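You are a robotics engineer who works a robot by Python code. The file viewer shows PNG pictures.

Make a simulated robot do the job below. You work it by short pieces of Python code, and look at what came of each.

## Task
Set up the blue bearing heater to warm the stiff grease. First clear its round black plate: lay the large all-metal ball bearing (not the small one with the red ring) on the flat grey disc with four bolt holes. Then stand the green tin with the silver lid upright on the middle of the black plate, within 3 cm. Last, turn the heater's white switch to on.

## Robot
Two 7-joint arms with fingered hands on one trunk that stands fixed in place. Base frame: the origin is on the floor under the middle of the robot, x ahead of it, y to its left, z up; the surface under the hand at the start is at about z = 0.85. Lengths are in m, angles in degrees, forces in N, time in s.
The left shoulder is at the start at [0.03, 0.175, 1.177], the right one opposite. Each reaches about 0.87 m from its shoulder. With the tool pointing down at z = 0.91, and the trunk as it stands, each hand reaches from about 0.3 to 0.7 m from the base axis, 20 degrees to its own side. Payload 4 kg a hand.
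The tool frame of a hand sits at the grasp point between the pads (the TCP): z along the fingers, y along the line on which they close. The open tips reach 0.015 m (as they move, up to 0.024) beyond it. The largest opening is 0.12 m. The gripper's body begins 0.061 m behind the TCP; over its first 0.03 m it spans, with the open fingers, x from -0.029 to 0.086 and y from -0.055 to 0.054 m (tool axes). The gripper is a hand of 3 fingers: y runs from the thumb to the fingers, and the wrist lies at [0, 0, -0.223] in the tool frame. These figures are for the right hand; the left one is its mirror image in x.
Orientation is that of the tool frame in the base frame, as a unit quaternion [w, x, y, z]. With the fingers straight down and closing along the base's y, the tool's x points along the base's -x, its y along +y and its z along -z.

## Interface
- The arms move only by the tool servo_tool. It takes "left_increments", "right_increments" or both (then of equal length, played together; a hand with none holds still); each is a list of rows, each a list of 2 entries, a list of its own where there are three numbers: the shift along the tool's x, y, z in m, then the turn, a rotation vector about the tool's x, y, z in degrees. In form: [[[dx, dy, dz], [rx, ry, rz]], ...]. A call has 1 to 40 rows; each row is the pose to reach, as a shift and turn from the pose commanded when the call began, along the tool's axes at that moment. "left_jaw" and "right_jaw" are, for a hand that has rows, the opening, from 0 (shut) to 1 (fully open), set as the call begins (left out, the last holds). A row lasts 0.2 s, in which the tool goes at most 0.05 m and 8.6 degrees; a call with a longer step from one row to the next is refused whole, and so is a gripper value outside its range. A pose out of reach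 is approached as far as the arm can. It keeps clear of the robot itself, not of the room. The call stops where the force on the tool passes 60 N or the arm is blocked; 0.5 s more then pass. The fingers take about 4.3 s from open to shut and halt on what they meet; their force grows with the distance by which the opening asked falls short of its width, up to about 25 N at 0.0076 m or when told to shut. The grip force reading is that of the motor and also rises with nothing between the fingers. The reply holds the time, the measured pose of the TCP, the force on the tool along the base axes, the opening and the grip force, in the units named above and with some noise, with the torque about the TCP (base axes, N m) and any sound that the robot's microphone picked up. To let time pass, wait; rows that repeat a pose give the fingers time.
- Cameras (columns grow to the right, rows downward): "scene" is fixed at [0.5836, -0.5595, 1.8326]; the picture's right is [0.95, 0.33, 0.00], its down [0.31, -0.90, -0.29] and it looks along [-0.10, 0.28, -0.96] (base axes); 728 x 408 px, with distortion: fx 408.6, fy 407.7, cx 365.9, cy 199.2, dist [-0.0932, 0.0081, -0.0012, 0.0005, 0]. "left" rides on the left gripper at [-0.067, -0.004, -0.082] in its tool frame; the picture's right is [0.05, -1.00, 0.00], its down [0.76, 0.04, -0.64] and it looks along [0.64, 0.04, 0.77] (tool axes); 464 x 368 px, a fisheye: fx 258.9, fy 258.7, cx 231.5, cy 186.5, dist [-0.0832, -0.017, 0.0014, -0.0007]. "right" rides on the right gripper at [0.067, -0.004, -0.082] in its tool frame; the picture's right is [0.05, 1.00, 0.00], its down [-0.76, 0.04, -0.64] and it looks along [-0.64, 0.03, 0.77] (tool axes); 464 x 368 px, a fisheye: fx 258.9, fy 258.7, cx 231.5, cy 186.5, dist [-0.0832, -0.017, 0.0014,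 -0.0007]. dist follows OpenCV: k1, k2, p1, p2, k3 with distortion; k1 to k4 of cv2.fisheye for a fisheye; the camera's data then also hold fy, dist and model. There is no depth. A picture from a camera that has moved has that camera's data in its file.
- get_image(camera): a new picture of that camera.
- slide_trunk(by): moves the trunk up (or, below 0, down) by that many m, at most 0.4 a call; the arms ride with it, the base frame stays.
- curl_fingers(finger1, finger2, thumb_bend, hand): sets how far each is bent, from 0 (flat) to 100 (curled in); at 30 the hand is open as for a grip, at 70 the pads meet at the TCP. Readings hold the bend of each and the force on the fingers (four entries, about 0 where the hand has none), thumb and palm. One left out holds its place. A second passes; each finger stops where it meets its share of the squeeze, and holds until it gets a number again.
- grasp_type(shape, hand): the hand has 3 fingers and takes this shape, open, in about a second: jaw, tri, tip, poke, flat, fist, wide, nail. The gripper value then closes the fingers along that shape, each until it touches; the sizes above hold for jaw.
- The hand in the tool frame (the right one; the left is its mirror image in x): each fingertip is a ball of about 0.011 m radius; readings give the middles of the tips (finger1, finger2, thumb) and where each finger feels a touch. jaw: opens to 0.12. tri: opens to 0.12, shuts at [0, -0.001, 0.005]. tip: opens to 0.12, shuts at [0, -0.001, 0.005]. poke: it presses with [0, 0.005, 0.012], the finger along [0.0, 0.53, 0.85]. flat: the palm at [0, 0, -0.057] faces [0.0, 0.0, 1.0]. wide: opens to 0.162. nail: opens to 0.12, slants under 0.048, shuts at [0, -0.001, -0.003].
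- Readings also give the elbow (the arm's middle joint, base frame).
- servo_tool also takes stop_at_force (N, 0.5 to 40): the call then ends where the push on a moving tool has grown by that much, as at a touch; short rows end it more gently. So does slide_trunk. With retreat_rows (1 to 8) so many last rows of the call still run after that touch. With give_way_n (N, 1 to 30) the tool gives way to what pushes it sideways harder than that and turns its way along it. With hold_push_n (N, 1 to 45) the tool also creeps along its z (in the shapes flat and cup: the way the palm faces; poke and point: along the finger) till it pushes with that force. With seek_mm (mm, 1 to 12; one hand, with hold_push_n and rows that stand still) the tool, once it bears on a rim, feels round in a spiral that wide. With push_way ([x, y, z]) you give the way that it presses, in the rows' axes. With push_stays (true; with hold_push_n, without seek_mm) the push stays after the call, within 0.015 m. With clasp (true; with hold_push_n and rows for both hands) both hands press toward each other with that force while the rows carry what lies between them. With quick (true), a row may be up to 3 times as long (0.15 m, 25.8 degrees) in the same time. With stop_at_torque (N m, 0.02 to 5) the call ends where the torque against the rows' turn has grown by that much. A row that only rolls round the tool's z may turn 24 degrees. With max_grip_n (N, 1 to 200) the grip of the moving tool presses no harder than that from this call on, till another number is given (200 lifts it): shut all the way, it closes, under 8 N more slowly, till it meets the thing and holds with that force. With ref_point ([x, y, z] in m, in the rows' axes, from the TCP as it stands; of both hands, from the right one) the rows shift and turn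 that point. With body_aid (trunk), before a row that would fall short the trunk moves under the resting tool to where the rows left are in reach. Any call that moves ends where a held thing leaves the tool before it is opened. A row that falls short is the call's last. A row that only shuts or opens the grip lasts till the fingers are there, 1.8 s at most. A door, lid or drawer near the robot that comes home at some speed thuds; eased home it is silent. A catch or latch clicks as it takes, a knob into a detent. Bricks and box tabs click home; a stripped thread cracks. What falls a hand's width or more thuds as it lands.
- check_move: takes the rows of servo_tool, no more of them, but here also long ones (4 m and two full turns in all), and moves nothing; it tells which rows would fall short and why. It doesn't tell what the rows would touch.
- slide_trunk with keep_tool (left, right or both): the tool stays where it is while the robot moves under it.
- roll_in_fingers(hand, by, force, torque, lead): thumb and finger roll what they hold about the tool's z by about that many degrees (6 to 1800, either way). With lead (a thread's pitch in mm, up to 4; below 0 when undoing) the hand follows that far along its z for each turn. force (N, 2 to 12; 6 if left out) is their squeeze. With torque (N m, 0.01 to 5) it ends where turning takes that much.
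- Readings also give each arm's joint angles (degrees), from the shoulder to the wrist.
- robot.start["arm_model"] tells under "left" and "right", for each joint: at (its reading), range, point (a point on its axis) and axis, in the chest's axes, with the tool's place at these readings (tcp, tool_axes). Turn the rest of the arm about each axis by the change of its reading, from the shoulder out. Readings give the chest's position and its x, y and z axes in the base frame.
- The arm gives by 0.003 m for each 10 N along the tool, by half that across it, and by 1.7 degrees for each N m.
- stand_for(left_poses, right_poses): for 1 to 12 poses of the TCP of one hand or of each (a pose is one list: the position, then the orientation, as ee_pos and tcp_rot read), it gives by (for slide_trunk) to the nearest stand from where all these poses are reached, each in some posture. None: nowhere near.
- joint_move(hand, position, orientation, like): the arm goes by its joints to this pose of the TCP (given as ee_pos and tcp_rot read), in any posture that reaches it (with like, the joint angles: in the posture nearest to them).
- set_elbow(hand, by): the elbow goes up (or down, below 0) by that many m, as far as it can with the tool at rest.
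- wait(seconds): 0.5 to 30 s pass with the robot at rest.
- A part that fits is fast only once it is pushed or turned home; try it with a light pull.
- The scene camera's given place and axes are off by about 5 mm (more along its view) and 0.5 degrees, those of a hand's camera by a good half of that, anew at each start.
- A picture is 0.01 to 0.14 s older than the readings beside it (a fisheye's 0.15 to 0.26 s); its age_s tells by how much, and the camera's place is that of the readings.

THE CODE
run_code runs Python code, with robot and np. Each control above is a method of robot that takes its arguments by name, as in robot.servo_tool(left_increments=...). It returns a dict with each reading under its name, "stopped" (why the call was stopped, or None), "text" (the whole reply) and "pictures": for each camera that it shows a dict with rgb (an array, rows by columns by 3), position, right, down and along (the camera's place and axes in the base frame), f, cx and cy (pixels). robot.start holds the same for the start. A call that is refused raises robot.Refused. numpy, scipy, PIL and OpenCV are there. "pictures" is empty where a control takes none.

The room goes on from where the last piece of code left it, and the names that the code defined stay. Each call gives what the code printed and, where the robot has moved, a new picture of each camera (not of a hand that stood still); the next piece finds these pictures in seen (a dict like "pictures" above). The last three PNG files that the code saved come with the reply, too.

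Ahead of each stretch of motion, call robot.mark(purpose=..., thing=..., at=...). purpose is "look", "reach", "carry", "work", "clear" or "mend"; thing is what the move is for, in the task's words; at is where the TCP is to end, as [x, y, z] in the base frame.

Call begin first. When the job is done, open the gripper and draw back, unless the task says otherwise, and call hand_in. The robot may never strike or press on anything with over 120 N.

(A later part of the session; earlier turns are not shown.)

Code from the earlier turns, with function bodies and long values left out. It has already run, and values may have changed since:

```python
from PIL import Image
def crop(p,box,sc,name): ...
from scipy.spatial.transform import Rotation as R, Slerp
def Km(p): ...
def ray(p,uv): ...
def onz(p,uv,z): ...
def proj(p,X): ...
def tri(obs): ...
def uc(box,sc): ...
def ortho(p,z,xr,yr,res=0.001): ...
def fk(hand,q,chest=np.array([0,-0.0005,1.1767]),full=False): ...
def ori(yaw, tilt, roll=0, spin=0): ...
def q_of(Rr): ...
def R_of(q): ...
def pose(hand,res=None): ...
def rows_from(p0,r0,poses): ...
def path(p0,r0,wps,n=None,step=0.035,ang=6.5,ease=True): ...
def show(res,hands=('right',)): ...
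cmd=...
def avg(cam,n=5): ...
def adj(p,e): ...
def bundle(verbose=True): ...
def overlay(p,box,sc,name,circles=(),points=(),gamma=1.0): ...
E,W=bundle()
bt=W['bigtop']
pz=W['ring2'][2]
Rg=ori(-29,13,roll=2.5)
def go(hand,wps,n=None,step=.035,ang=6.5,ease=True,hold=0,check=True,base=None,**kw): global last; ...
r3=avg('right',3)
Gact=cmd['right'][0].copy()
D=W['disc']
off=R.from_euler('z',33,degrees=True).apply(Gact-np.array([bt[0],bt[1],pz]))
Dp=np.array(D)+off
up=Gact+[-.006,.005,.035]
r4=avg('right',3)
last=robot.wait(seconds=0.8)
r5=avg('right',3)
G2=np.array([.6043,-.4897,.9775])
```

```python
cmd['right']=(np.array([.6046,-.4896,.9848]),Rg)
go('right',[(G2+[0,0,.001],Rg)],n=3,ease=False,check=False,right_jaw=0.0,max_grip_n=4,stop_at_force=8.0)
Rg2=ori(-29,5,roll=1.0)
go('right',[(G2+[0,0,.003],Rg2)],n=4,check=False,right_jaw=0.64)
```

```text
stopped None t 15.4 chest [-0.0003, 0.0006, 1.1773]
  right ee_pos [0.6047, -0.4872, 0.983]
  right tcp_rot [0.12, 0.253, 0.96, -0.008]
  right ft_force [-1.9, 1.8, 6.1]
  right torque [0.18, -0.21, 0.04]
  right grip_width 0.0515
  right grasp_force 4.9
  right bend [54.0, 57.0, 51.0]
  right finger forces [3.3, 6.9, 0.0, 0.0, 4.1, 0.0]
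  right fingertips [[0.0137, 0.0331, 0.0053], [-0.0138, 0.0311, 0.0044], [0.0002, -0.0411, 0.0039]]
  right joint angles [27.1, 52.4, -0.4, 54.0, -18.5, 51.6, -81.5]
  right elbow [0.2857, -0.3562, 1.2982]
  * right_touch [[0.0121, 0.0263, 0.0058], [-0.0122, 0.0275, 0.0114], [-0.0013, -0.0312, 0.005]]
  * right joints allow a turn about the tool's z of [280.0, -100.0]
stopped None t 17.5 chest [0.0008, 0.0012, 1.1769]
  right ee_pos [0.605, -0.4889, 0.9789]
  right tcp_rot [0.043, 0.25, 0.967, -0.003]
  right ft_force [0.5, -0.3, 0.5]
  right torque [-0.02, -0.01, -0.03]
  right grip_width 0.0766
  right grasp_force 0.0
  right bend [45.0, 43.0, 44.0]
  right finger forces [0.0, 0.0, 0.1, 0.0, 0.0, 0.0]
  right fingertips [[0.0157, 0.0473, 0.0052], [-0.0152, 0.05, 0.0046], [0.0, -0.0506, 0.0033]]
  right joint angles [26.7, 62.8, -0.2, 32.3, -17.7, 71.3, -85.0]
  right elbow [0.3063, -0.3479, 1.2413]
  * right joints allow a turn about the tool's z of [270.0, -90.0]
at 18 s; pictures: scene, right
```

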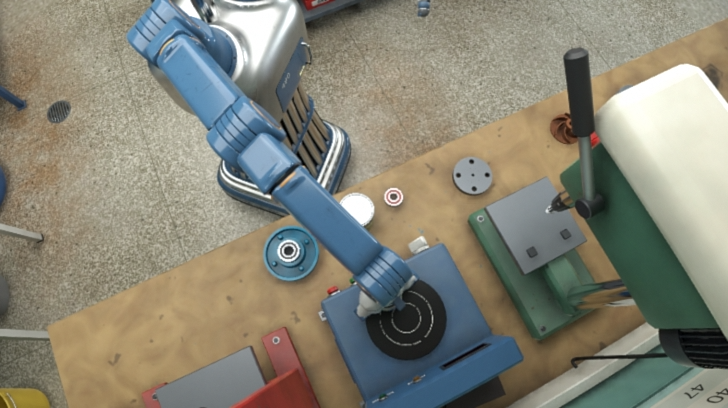

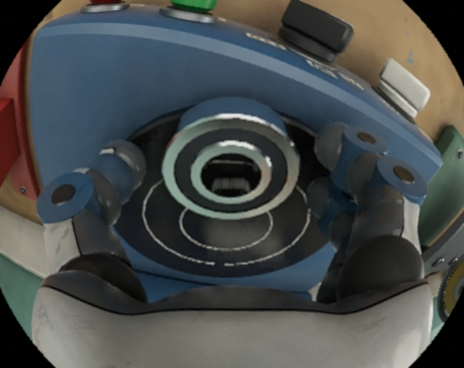

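```python
r6=avg('right',4); q6=adj(r6,E['right'])
B2=np.mean([onz(q6,uv,.9755) for uv in [(201,176),(261,176)]],0); print(B2, [onz(q6,uv,.9755) for uv in [(231,153),(231,196)]])
p_,r_=pose('right'); tp=p_+r_.apply(last['right_fingertips']); print(tp)
overlay(q6,(100,70,380,280),5,'a.png',[(B2[0],B2[1],.9755,.031),(B2[0],B2[1],pz,.031),tuple(W['ring2']),(B2[0],B2[1],.9755,.0125)],points=[tp],gamma=0.7)
im=Image.fromarray(r6['rgb']).crop((230,0,464,160)).rotate(180); im.resize((im.width*5,im.height*5),Image.BICUBIC).save('b.png')
```

```text
[ 0.60563119 -0.4902568   0.9755    ] [array([ 0.59420967, -0.48479702,  0.9755    ]), array([ 0.61723343, -0.49586265,  0.9755    ])]
[[ 0.61464097 -0.44006757  0.97313233]
 [ 0.64281984 -0.45262936  0.97639001]
 [ 0.58077793 -0.53326074  0.97481751]]
at 18 s; pictures: a.png, b.png
```

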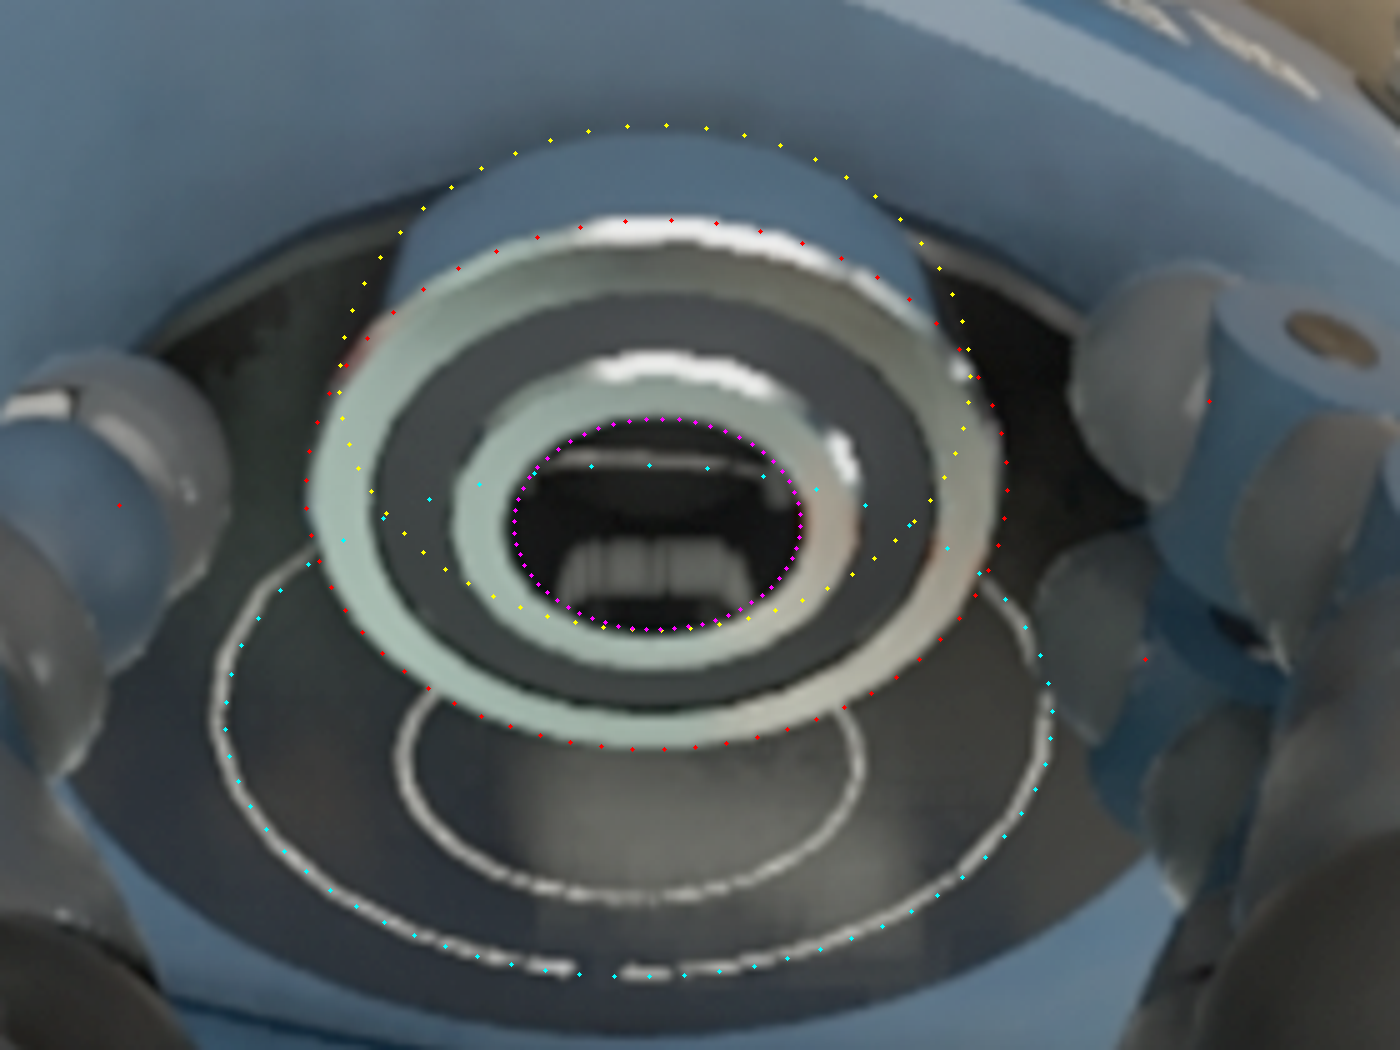

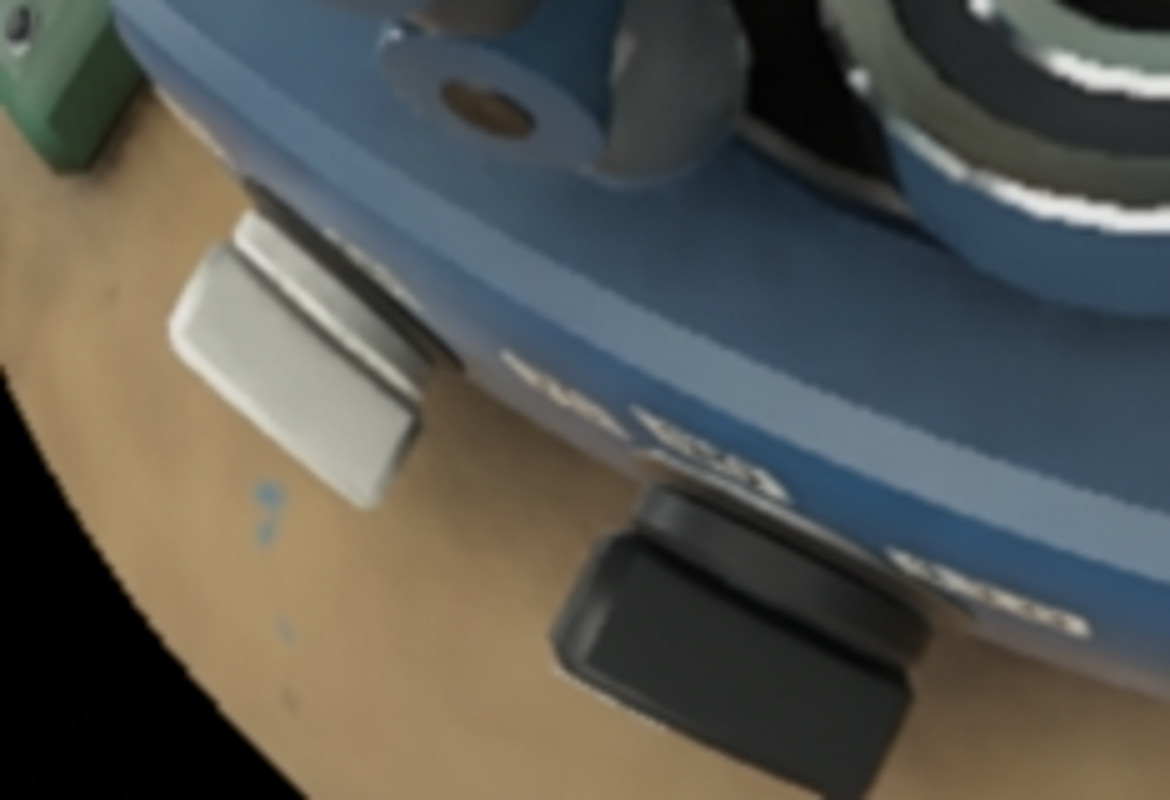

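```python
cmd['right']=(np.array([.6047,-.4890,.9786]),Rg2)
G3=np.array([.6050,-.4899,.9745])
robot.mark(purpose='mend',thing='large all-metal ball bearing',at=G3.tolist())
go('right',[(G3,Rg2)],n=2,ease=False,stop_at_force=4.0)
last=robot.servo_tool(right_increments=[[[0,0,0],[0,0,0]]],right_jaw=0.0,max_grip_n=16)
show(last)
```

```text
stopped None t 18.2 chest [0.0007, 0.0013, 1.1769]
  right ee_pos [0.6047, -0.4887, 0.9767]
  right tcp_rot [0.043, 0.25, 0.967, -0.003]
  right ft_force [0.5, -0.5, -0.1]
  right torque [0.03, -0.01, 0.0]
  right grip_width 0.0771
  right grasp_force 0.1
  right bend [45.0, 44.0, 44.0]
  right finger forces [0.1, 0.0, 0.1, 0.0, 0.0, 0.0]
  right fingertips [[0.0146, 0.0489, 0.0047], [-0.0152, 0.05, 0.0046], [0.0, -0.0506, 0.0033]]
  right joint angles [26.8, 63.3, -0.3, 31.8, -17.7, 71.3, -85.0]
  right elbow [0.3105, -0.3488, 1.2413]
  * right joints allow a turn about the tool's z of [270.0, -90.0]
stopped None t 20.2 chest [0.0005, 0.0012, 1.1769]
  right ee_pos [0.6049, -0.4899, 0.9756]
  right tcp_rot [0.043, 0.25, 0.967, -0.004]
  right ft_force [-0.8, -1.2, 0.2]
  right torque [-0.04, 0.05, -0.02]
  right grip_width 0.0525
  right grasp_force 15.7
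  right bend [55.0, 53.0, 51.0]
  right finger forces [6.0, 7.0, 0.0, 0.1, 14.9, 0.0]
  right fingertips [[0.0156, 0.0329, 0.0051], [-0.0148, 0.0373, 0.0043], [0.0002, -0.0392, 0.0035]]
  right joint angles [26.8, 63.5, -0.3, 31.4, -17.7, 71.4, -85.1]
  right elbow [0.3115, -0.3454, 1.2382]
  * left_mean force [-0.17, -0.08, -0.02]
  * right_mean force [-0.03, 0.06, -0.01]
  * right_touch [[0.0125, 0.0262, 0.0045], [-0.0142, 0.0293, 0.0048], [0.0001, -0.0316, 0.005]]
  * right joints allow a turn about the tool's z of [270.0, -90.0]
at 20 s; pictures: scene, right
```

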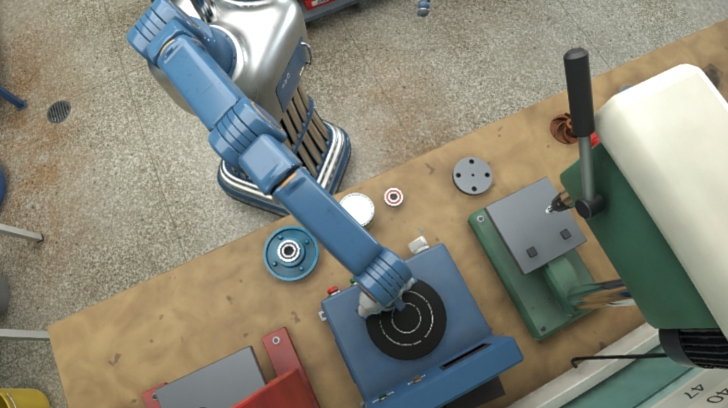

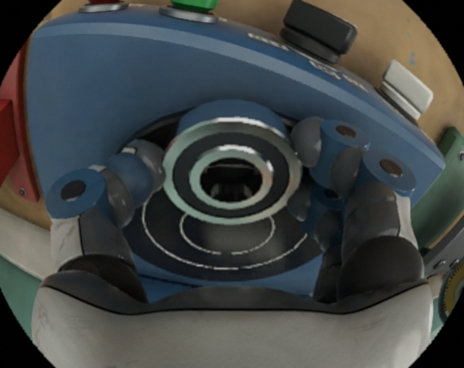

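```python
r7=avg('right',3)
Gact=np.array([.6049,-.4899,.9756])
inhand=Rg2.inv().apply(np.array([.6054,-.4905,pz])-Gact)   # bottom middle of the bearing in the tool frame
Rd=ori(4,13,roll=1.0)
Dt=np.array([D[0]-.003,D[1],D[2]])
Dp=Dt-Rd.apply(inhand); print(Dp)
robot.mark(purpose='carry',thing='large all-metal ball bearing',at=Dp.tolist())
go('right',[(G3+[0,0,.012],Rg2),(G3+[-.004,.008,.03],Rg2)],n=4)
tz=[t[2] for t in last['right_touch'] if t]
if len(tz)==3 and max(tz)<.0095:
    go('right',[([.615,-.40,1.013],ori(-22,5,1)),([.655,-.26,1.0],ori(-8,7,1)),([.70,-.15,.95],ori(2,11,1)),(Dp+[-.002,0,.025],Rd)],step=.035)
```

```text
[ 0.71622249 -0.12631629  0.88461573]
stopped None t 21.5 chest [0.0009, 0.0011, 1.1769]
  right ee_pos [0.5994, -0.4834, 1.0071]
  right tcp_rot [0.043, 0.25, 0.967, -0.004]
  right ft_force [0.6, 0.3, -3.2]
  right torque [0.01, 0.0, 0.0]
  right grip_width 0.0519
  right grasp_force 15.9
  right bend [55.0, 53.0, 52.0]
  right finger forces [6.6, 6.9, 0.0, 0.0, 13.7, 0.0]
  right fingertips [[0.0156, 0.0329, 0.0051], [-0.0148, 0.0373, 0.0043], [0.0002, -0.0392, 0.0035]]
  right joint angles [25.6, 58.1, -0.5, 37.6, -17.8, 71.1, -83.8]
  right elbow [0.3015, -0.3447, 1.2704]
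  * right_touch [[0.0127, 0.0264, 0.0052], [-0.0135, 0.029, 0.0038], [-0.0013, -0.0302, 0.0029]]
  * right joints allow a turn about the tool's z of [270.0, -90.0]
stopped None t 25.0 chest [0.001, 0.0012, 1.1769]
  right ee_pos [0.7128, -0.1252, 0.9125]
  right tcp_rot [0.112, -0.034, 0.993, 0.013]
  right ft_force [-0.7, 0.9, -2.7]
  right torque [0.02, -0.02, 0.04]
  right grip_width 0.0519
  right grasp_force 15.9
  right bend [55.0, 53.0, 52.0]
  right finger forces [6.6, 7.6, 0.0, 0.0, 14.1, 0.0]
  right fingertips [[0.0156, 0.0329, 0.0051], [-0.0148, 0.0373, 0.0043], [0.0002, -0.0392, 0.0035]]
  right joint angles [-1.2, 80.3, 3.8, 31.4, -25.9, 57.9, -82.9]
  right elbow [0.3656, -0.1728, 1.2001]
  * right_touch [[0.0124, 0.0257, 0.0051], [-0.0138, 0.0288, 0.004], [-0.0013, -0.0304, 0.0027]]
  * right joints allow a turn about the tool's z of [270.0, -90.0]
at 25 s; pictures: scene, right
```

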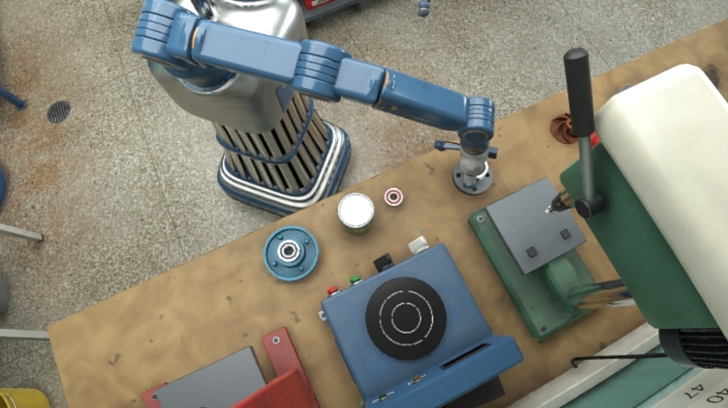

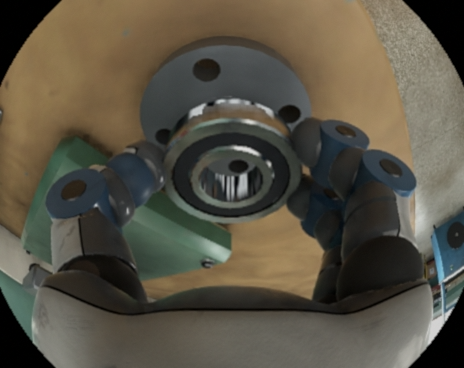

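```python
cmd['right']=(np.array([.7125,-.1253,.9121]),Rd)
go('right',[(Dp+[0,0,.010],Rd),(Dp+[0,0,.0005],Rd)],n=7,ease=False,stop_at_force=6.0)
```

```text
stopped stopped in row 7 (right hand): the force on the tool changed by as much as was asked; the commanded pose now lies on the row's line, as far along as the tool got t 27.3 chest [0.0008, 0.0013, 1.1769]
  right ee_pos [0.7165, -0.1267, 0.8858]
  right tcp_rot [0.112, -0.034, 0.993, 0.014]
  right ft_force [0.8, -1.0, -0.4]
  right torque [0.05, 0.08, 0.0]
  right grip_width 0.0518
  right grasp_force 15.6
  right bend [55.0, 53.0, 52.0]
  right finger forces [9.8, 7.2, 0.0, 0.1, 15.0, 0.0]
  right fingertips [[0.0161, 0.0331, 0.0036], [-0.0148, 0.0373, 0.0043], [0.0002, -0.0392, 0.0035]]
  right joint angles [-0.3, 86.4, 4.3, 23.0, -25.5, 59.6, -85.2]
  right elbow [0.363, -0.1661, 1.1644]
  * right_touch [[0.0134, 0.026, 0.0069], [-0.0145, 0.0289, 0.0036], [-0.0012, -0.0294, 0.0026]]
  * right joints allow a turn about the tool's z of [260.0, -90.0]
  * stopped in row 7 (right hand) the force on the tool changed by as much as was asked; the commanded pose now lies on the row's line, as far along as the tool got
at 27 s; pictures: scene, right
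```

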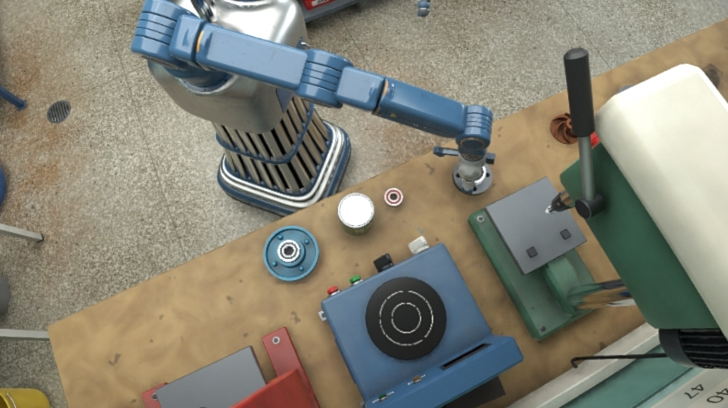

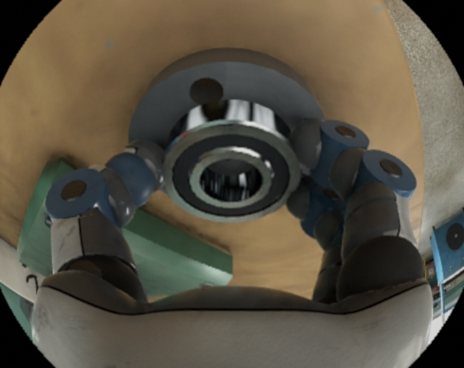

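```python
T=W['tin']
Rt=ori(-22,23,roll=0)
Tpre=np.array([T[0]-.004,T[1]+.002,.99])
p_,_=pose('right'); cmd['right']=(p_,Rd)
robot.mark(purpose='clear',thing='large all-metal ball bearing',at=p_.tolist())
last=robot.servo_tool(right_increments=[[[0,0,0],[0,0,0]]],right_jaw=0.64); show(last)
if max(last['right_finger forces'])<2:
    robot.mark(purpose='reach',thing='green tin with the silver lid',at=Tpre.tolist())
    go('right',[(p_+[-.005,0,.035],Rd),([.66,-.17,.985],ori(-2,16)),([.55,-.27,1.005],ori(-14,21)),(Tpre,Rt)],right_jaw=1.0,max_grip_n=200)
    r8=avg('right',3); s8=avg('scene',3)
    overlay(adj(r8,E['right']),(80,20,380,280),4,'a.png',[(T[0],T[1],T[2],.042),(T[0],T[1],.8505,.04)],gamma=0.8)
    overlay(adj(s8,E['scene']),(430,140,520,210),10,'b.png',[(D[0],D[1],D[2]+.017,.031)])
```

```text
stopped None t 28.8 chest [0.0006, 0.0013, 1.1769]
  right ee_pos [0.7162, -0.1261, 0.886]
  right tcp_rot [0.112, -0.034, 0.993, 0.013]
  right ft_force [-0.2, -0.2, 0.1]
  right torque [0.01, -0.02, -0.06]
  right grip_width 0.0772
  right grasp_force 0.1
  right bend [43.0, 45.0, 44.0]
  right finger forces [0.1, 0.0, 0.0, 0.1, 0.0, 0.1]
  right fingertips [[0.0159, 0.0514, 0.0054], [-0.0147, 0.0488, 0.0056], [0.0005, -0.051, 0.0031]]
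  right joint angles [-0.3, 86.5, 4.2, 22.9, -25.5, 59.5, -85.1]
  right elbow [0.3611, -0.1636, 1.1646]
  * left_mean force [-0.05, -0.15, 0.14]
  * right_mean force [-0.18, -0.4, 0.47]
  * right joints allow a turn about the tool's z of [260.0, -90.0]
stopped None t 32.2 chest [0.0005, 0.0011, 1.1769]
  right ee_pos [0.4774, -0.3279, 0.9892]
  right tcp_rot [0.195, 0.188, 0.962, -0.039]
  right ft_force [-0.7, -0.4, -0.1]
  right torque [0.0, 0.03, -0.01]
  right grip_width 0.1195
  right grasp_force 0.1
  right bend [29.0, 30.0, 28.0]
  right finger forces [0.0, 0.0, 0.0, 0.1, 0.0, 0.1]
  right fingertips [[0.0151, 0.0706, 0.0051], [-0.0151, 0.0692, 0.0054], [0.0002, -0.0714, 0.0036]]
  right joint angles [-10.0, 28.2, -31.5, 119.5, -43.2, 9.0, -45.1]
  right elbow [0.215, -0.2587, 1.4436]
  * right joints allow a turn about the tool's z of [330.0, -150.0]
at 32 s; pictures: scene, right, a.png, b.png
```

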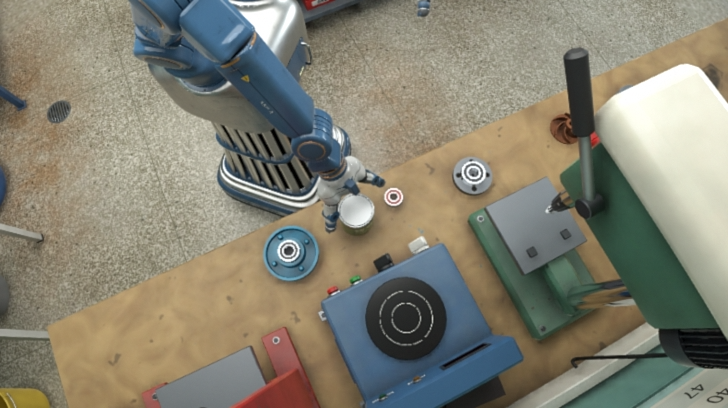

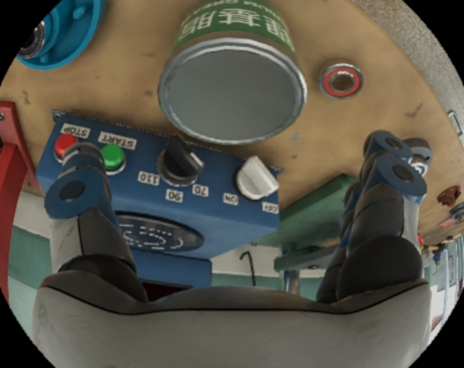

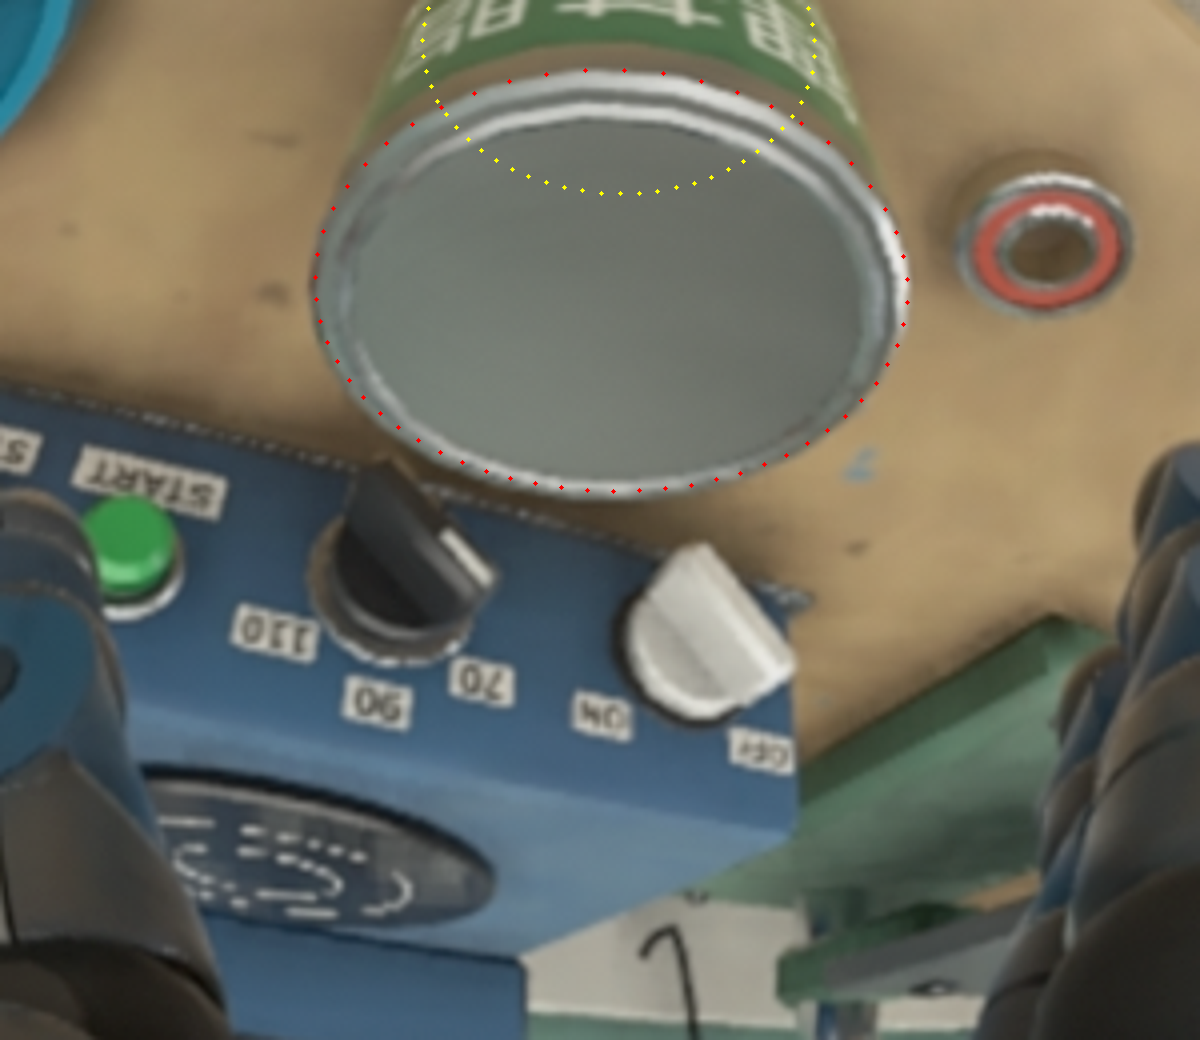

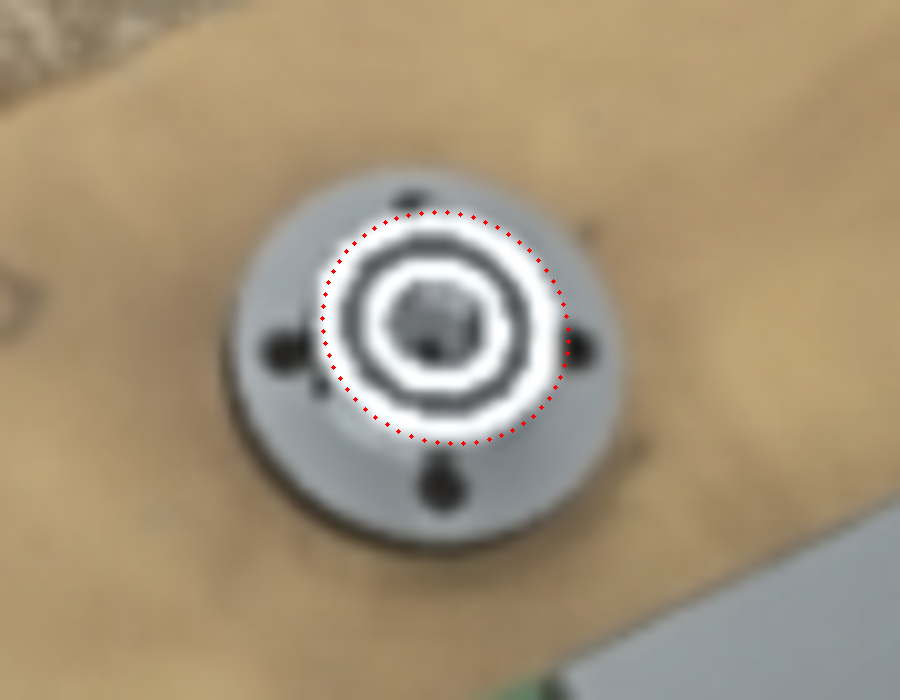

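```python
cen=Rt.apply([0,0,.0045])
GT=np.array([T[0]-cen[0],T[1]-cen[1],.904])
C=W['ring2'][:3]
Rp=ori(-29,23)
GP=np.array([C[0],C[1],pz])+R.from_euler('z',-7,degrees=True).apply(GT-np.array([T[0],T[1],.8505])); print(GT,GP)
cmd['right']=(np.array([.4772,-.3279,.9889]),Rt)
wps=[(GT+[0,0,.04],Rt),(GT,Rt)]
carry=[(GT+[0,0,.04],Rt),([.505,-.355,1.03],ori(-23,23)),([.58,-.435,1.05],ori(-26,23)),(GP+[-.004,.003,.025],Rp)]
t=robot.check_move(right_increments=rows_from(*cmd['right'],wps+carry+[(GP-[0,0,.004],Rp)]))['text']; print(t)
if t.startswith('every'):
    robot.mark(purpose='reach',thing='green tin with the silver lid',at=GT.tolist())
    go('right',wps,n=5)
    if last['stopped'] is None and max(last['right_finger forces'])<2:
        last=robot.servo_tool(right_increments=[[[0,0,0],[0,0,0]]],right_jaw=0.0,max_grip_n=20); show(last)
```

```text
[ 0.47998383 -0.32838082  0.904     ] [ 0.65852036 -0.51813119  1.01198719]
every row is in reach
right fingertips at the last pose, as now bent (base frame): [[0.684, -0.45, 0.999], [0.707, -0.464, 1.01], [0.626, -0.581, 1.006]]
stopped None t 34.3 chest [0.0003, 0.0012, 1.1769]
  right ee_pos [0.4793, -0.3281, 0.906]
  right tcp_rot [0.195, 0.188, 0.962, -0.039]
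  right ft_force [-2.1, -0.7, 0.0]
  right torque [-0.01, -0.06, -0.01]
  right grip_width 0.1185
  right grasp_force 0.1
  right bend [29.0, 30.0, 27.0]
  right finger forces [0.1, 0.1, 0.1, 0.0, 1.7, 0.0]
  right fingertips [[0.0151, 0.0706, 0.0051], [-0.015, 0.0696, 0.0037], [0.0002, -0.0714, 0.0036]]
  right joint angles [-10.8, 44.6, -38.6, 117.8, -41.4, -6.4, -41.3]
  right elbow [0.2845, -0.2226, 1.3881]
  * right_touch [None, None, [-0.0039, -0.0376, -0.035]]
  * right joints allow a turn about the tool's z of [350.0, -200.0]
stopped None t 36.9 chest [0.0003, 0.0014, 1.1769]
  right ee_pos [0.4777, -0.3281, 0.9061]
  right tcp_rot [0.196, 0.188, 0.962, -0.036]
  right ft_force [-1.5, 0.9, 0.5]
  right torque [0.24, -0.08, 0.07]
  right grip_width 0.0956
  right grasp_force 20.3
  right bend [46.0, 45.0, 32.0]
  right finger forces [7.5, 9.8, 0.0, 0.0, 18.0, 0.0]
  right fingertips [[0.0159, 0.0454, 0.0047], [-0.016, 0.0495, 0.0056], [0.0001, -0.0588, 0.0083]]
  right joint angles [-10.4, 44.3, -38.2, 117.9, -41.7, -6.5, -41.4]
  right elbow [0.2831, -0.2251, 1.3899]
  * left_mean force [-0.09, -0.09, 0.01]
  * right_mean force [-1.24, -0.55, 1.01]
  * right_touch [[0.0119, 0.0381, 0.0056], [-0.016, 0.0415, 0.0054], [-0.0043, -0.0377, -0.036]]
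  * right joints allow a turn about the tool's z of [350.0, -200.0]
at 37 s; pictures: scene, right
```

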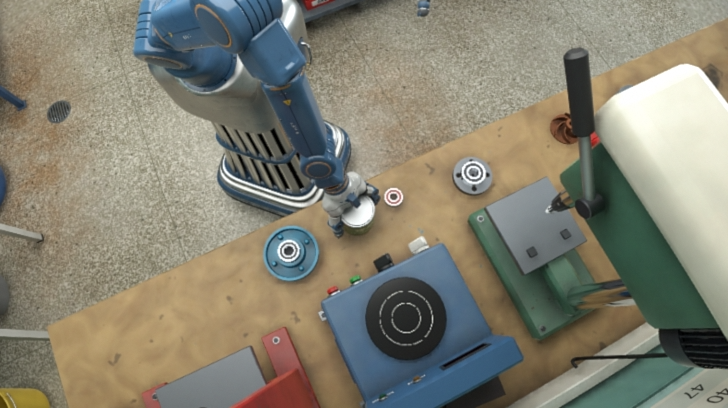

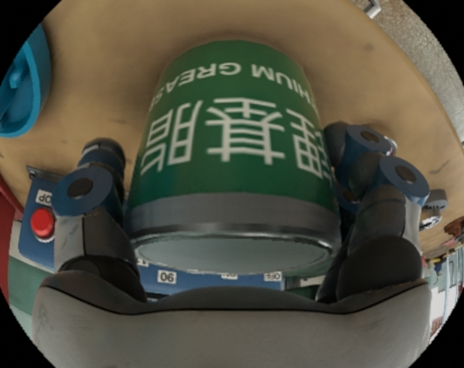

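```python
GT2=np.array([.4800,-.3280,.920])
cmd['right']=(np.array([.4788,-.3283,.9055]),Rt)
robot.mark(purpose='mend',thing='green tin with the silver lid',at=GT2.tolist())
last=robot.servo_tool(right_increments=[[[0,0,0],[0,0,0]]],right_jaw=0.93); show(last)
go('right',[(GT2,Rt)],n=2)
r9=avg('right',3)
overlay(adj(r9,E['right']),(60,20,400,300),4,'a.png',[(T[0],T[1],T[2],.042),(T[0],T[1],.8505,.041)],gamma=0.8)
```

```text
stopped None t 38.4 chest [0.0005, 0.0012, 1.1769]
  right ee_pos [0.4774, -0.329, 0.9055]
  right tcp_rot [0.196, 0.188, 0.962, -0.039]
  right ft_force [-0.4, -0.6, 0.9]
  right torque [0.02, 0.02, 0.01]
  right grip_width 0.1155
  right grasp_force 0.0
  right bend [33.0, 32.0, 22.0]
  right finger forces [0.0, 0.1, 0.1, 0.1, 0.0, 0.0]
  right fingertips [[0.0154, 0.0668, 0.005], [-0.0147, 0.0671, 0.0051], [0.0004, -0.0746, 0.0014]]
  right joint angles [-10.9, 44.7, -38.7, 117.8, -41.4, -6.5, -41.3]
  right elbow [0.2826, -0.2238, 1.3895]
  * left_mean force [-0.05, -0.09, -0.06]
  * right_mean force [-1.13, -0.25, 0.79]
  * right joints allow a turn about the tool's z of [350.0, -200.0]
stopped None t 39.3 chest [0.0005, 0.0013, 1.1769]
  right ee_pos [0.4805, -0.3277, 0.9194]
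  right tcp_rot [0.195, 0.188, 0.962, -0.04]
  right ft_force [0.1, 0.3, 0.2]
  right torque [-0.01, 0.03, 0.0]
  right grip_width 0.1122
  right grasp_force 0.1
  right bend [33.0, 33.0, 33.0]
  right finger forces [0.0, 0.0, 0.1, 0.0, 0.0, 0.0]
  right fingertips [[0.0154, 0.0668, 0.005], [-0.0143, 0.0662, 0.0053], [-0.0001, -0.0686, 0.0043]]
  right joint angles [-10.8, 41.8, -37.4, 118.0, -42.3, -3.6, -41.5]
  right elbow [0.2727, -0.2299, 1.3983]
  * right joints allow a turn about the tool's z of [350.0, -200.0]
at 39 s; pictures: scene, right, a.png
```

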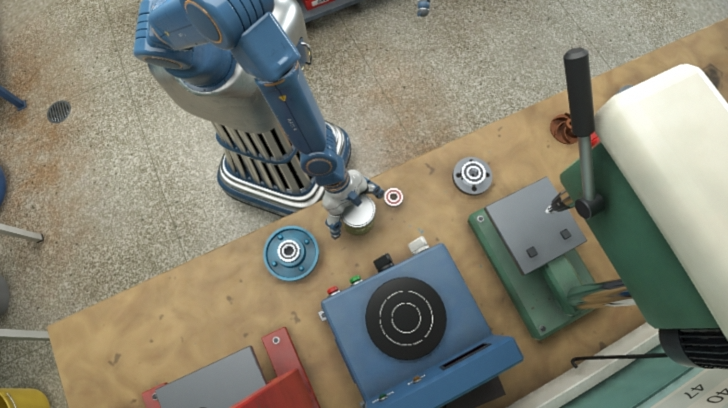

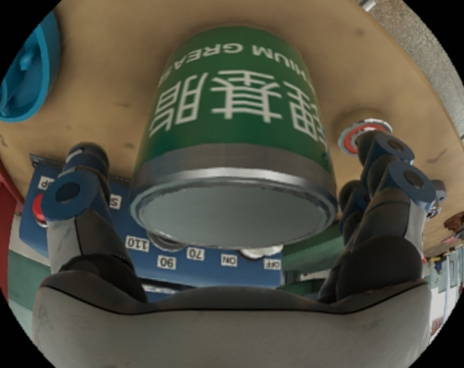

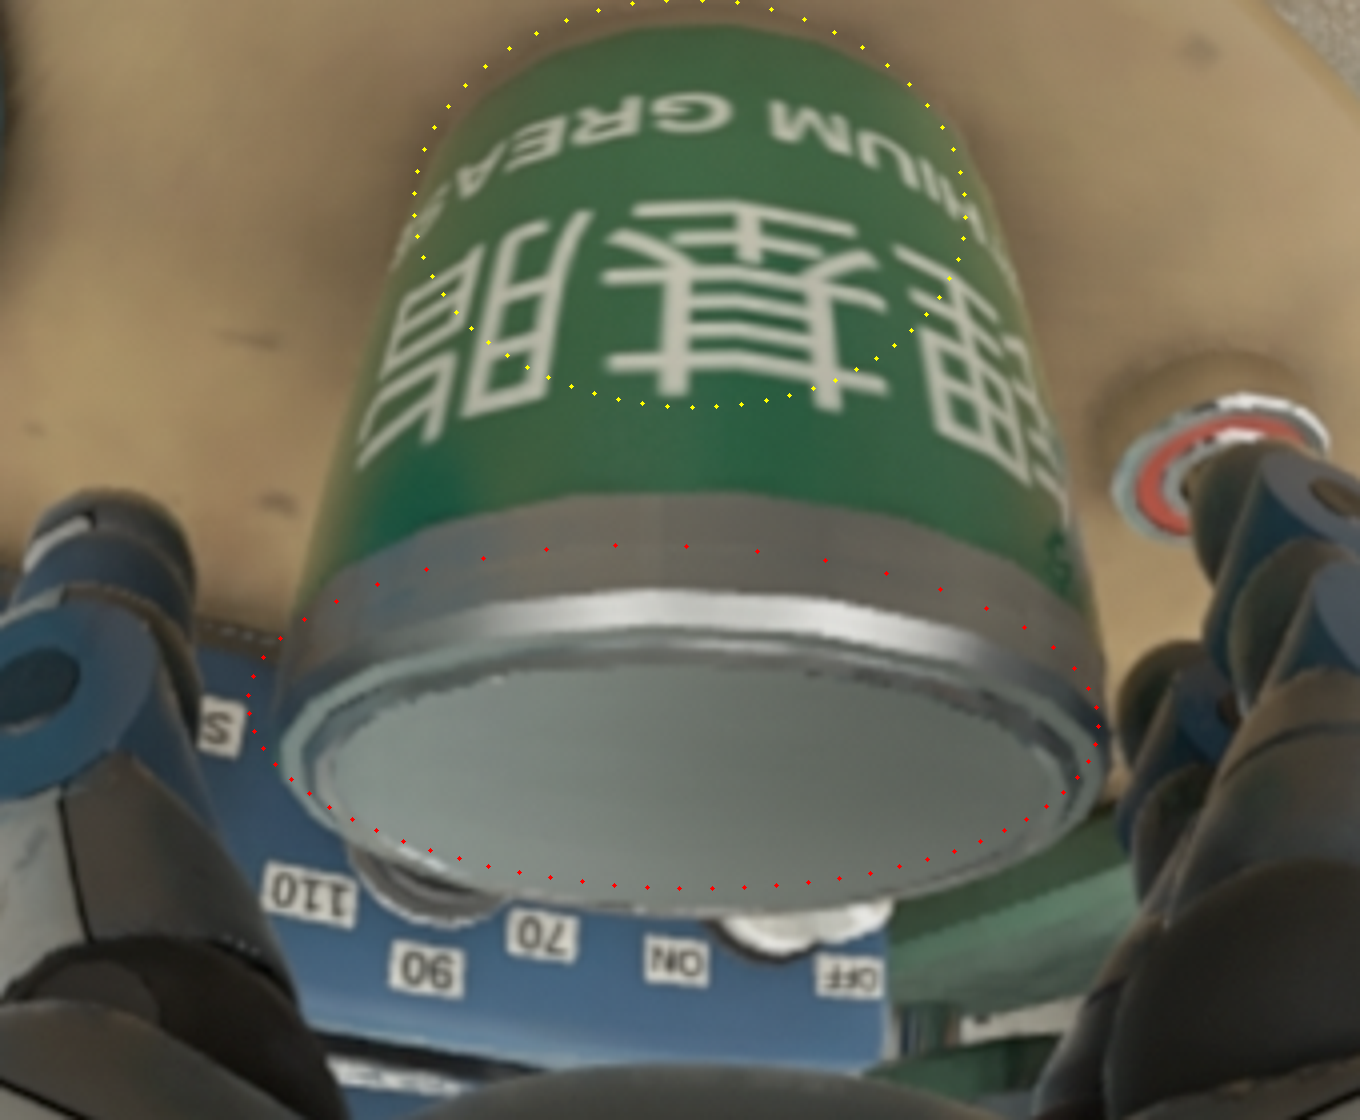

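```python
go('right',[(GT2+[.0012,.001,0],Rt)],n=2,right_jaw=0.0,max_grip_n=20)
if last['right_grasp_force']<15:
    last=robot.servo_tool(right_increments=[[[0,0,0],[0,0,0]]],right_jaw=0.0); show(last)
tz=[t[2] for t in last.get('right_touch',[]) if t]
GTa=pose('right')[0]
if len(tz)==3 and min(tz)>-.012:
    r10=avg('right',2)
    GP=np.array([C[0],C[1],pz+GTa[2]-.8505])-np.r_[Rp.apply([0,0,.005])[:2],0]; print(GP)
    robot.mark(purpose='carry',thing='green tin with the silver lid',at=GP.tolist())
    go('right',[(cmd['right'][0]+[0,0,.03],Rt)],n=3)
    r11=avg('right',2)
    Image.fromarray(np.hstack([r10['rgb'],r11['rgb']])).resize((1856,736),Image.BICUBIC).save('a.png')
```

```text
stopped None t 42.0 chest [0.0006, 0.0013, 1.1769]
  right ee_pos [0.4823, -0.3259, 0.9196]
  right tcp_rot [0.195, 0.187, 0.962, -0.039]
  right ft_force [-0.5, -0.1, 0.5]
  right torque [0.05, 0.03, 0.05]
  right grip_width 0.0748
  right grasp_force 20.0
  right bend [47.0, 45.0, 44.0]
  right finger forces [8.0, 9.7, 0.0, 0.0, 18.5, 0.0]
  right fingertips [[0.0166, 0.0463, 0.0053], [-0.0146, 0.0466, 0.0054], [-0.0002, -0.0499, 0.0045]]
  right joint angles [-10.6, 41.8, -37.0, 117.7, -42.3, -3.3, -41.5]
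  right elbow [0.2727, -0.2299, 1.3983]
  * right_touch [[0.0122, 0.0395, 0.0061], [-0.0147, 0.04, 0.0049], [-0.0007, -0.0413, 0.004]]
  * right joints allow a turn about the tool's z of [350.0, -200.0]
[ 0.65834949 -0.51803648  1.02758719]
stopped None t 43.0 chest [0.0008, 0.001, 1.1769]
  right ee_pos [0.4827, -0.3276, 0.9506]
  right tcp_rot [0.195, 0.188, 0.962, -0.04]
  right ft_force [-1.9, -0.1, -5.6]
  right torque [0.0, 0.05, -0.03]
  right grip_width 0.0745
  right grasp_force 20.1
  right bend [47.0, 45.0, 44.0]
  right finger forces [8.1, 9.7, 0.0, 0.0, 18.3, 0.0]
  right fingertips [[0.0166, 0.0463, 0.0053], [-0.0146, 0.0466, 0.0054], [-0.0002, -0.0499, 0.0045]]
  right joint angles [-10.1, 35.9, -34.1, 118.1, -43.4, 2.6, -42.4]
  right elbow [0.2486, -0.2431, 1.4214]
  * right_touch [[0.0116, 0.0389, 0.0063], [-0.0148, 0.0399, 0.0048], [-0.0004, -0.0409, 0.0048]]
  * right joints allow a turn about the tool's z of [330.0, -170.0]
at 43 s; pictures: scene, right, a.png
```

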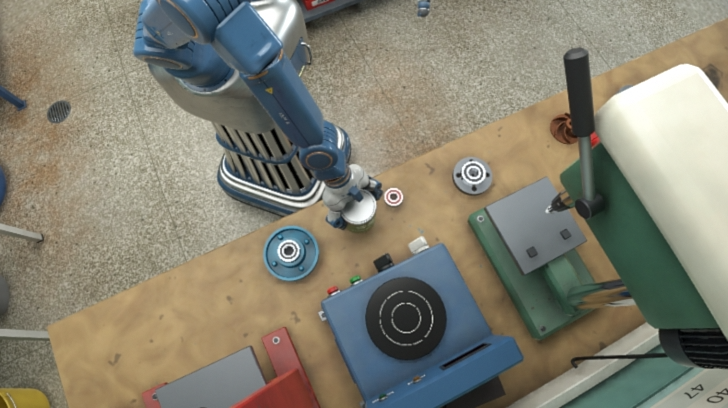

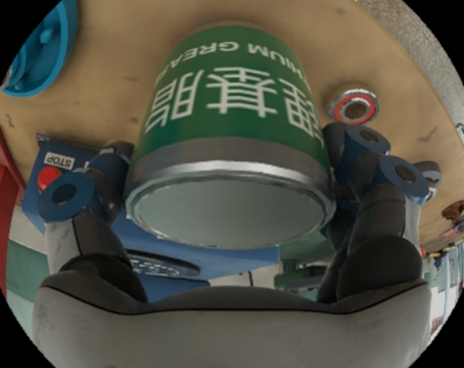

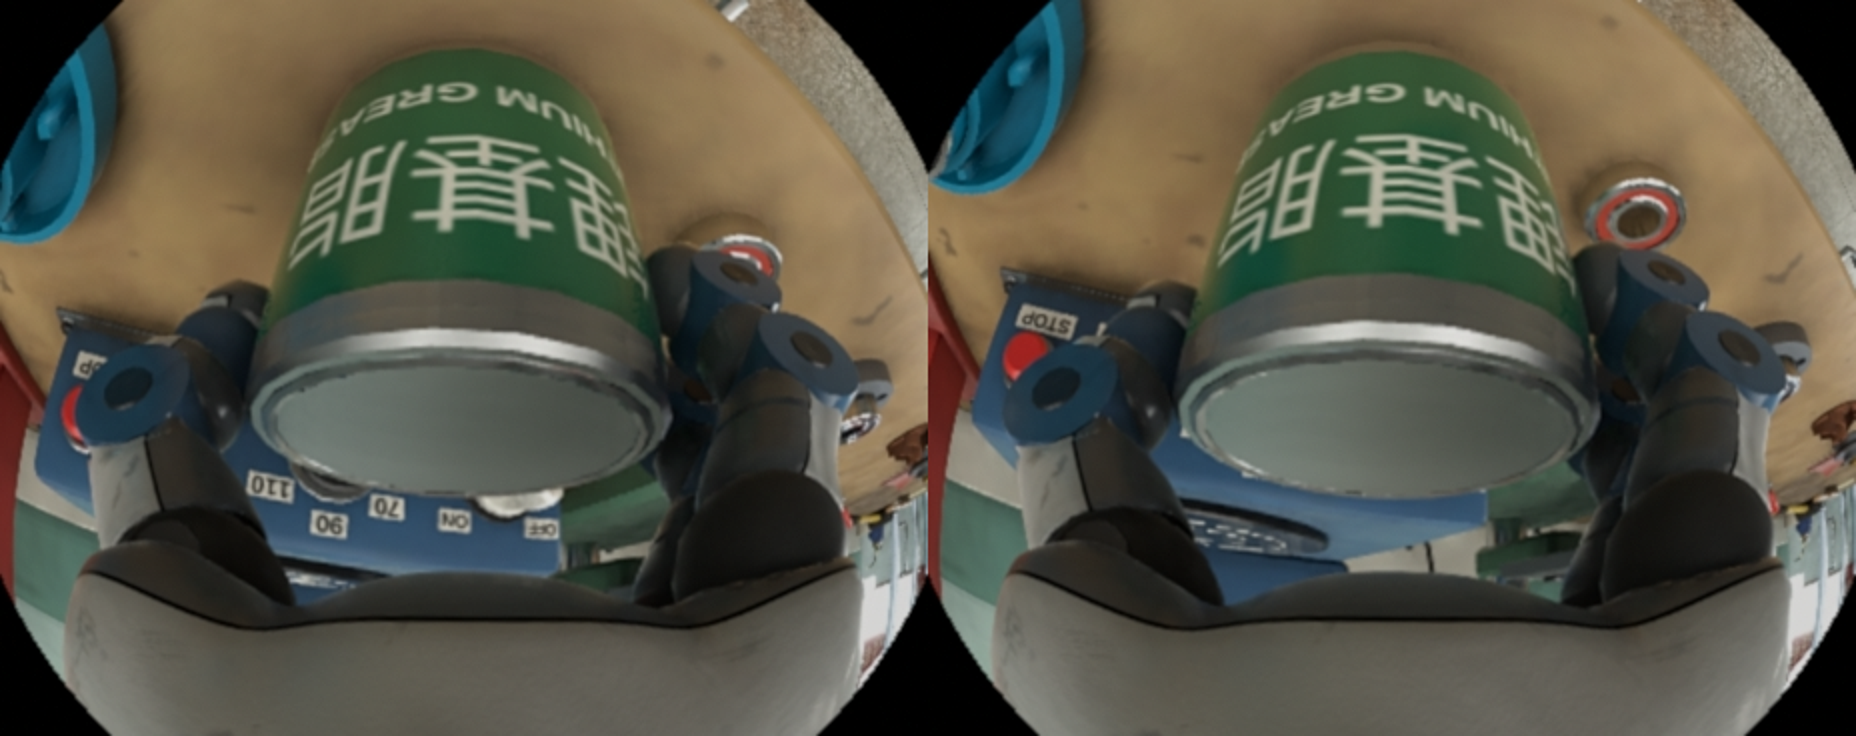

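```python
cmd['right']=(np.array([.4822,-.3270,.9500]),Rt)
res=go('right',[([.495,-.343,1.02],ori(-22.5,23)),([.555,-.41,1.064],ori(-25,23)),(GP+[-.03,.03,.034],ori(-28,23)),(GP+[0,0,.014],Rp)],step=.033)
if res and res['stopped'] is None:
    r12=avg('right',3); s12=avg('scene',3)
    p_,r_=pose('right'); cc=p_+r_.apply([0,0,.005])
    overlay(adj(r12,E['right']),(60,0,400,300),4,'a.png',[tuple(W['ring2']),(C[0],C[1],pz,.084),(cc[0],cc[1],p_[2]-.069,.041)],gamma=0.7)
```

```text
stopped None t 46.1 chest [0.0012, 0.001, 1.1769]
  right ee_pos [0.6598, -0.517, 1.0417]
  right tcp_rot [0.191, 0.244, 0.949, -0.051]
  right ft_force [-0.2, 0.7, -5.5]
  right torque [-0.01, 0.02, 0.01]
  right grip_width 0.0745
  right grasp_force 20.2
  right bend [47.0, 46.0, 44.0]
  right finger forces [8.8, 9.5, 0.0, 0.1, 18.2, 0.0]
  right fingertips [[0.0166, 0.0463, 0.0053], [-0.0146, 0.0466, 0.0054], [-0.0002, -0.0499, 0.0045]]
  right joint angles [24.2, 58.2, -2.8, 33.8, -18.5, 56.9, -83.9]
  right elbow [0.3059, -0.3436, 1.2694]
  * right_touch [[0.0115, 0.0386, 0.0049], [-0.0156, 0.0407, 0.0046], [0.0006, -0.0407, 0.0042]]
  * right joints allow a turn about the tool's z of [270.0, -90.0]
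at 46 s; pictures: scene, right, a.png
```

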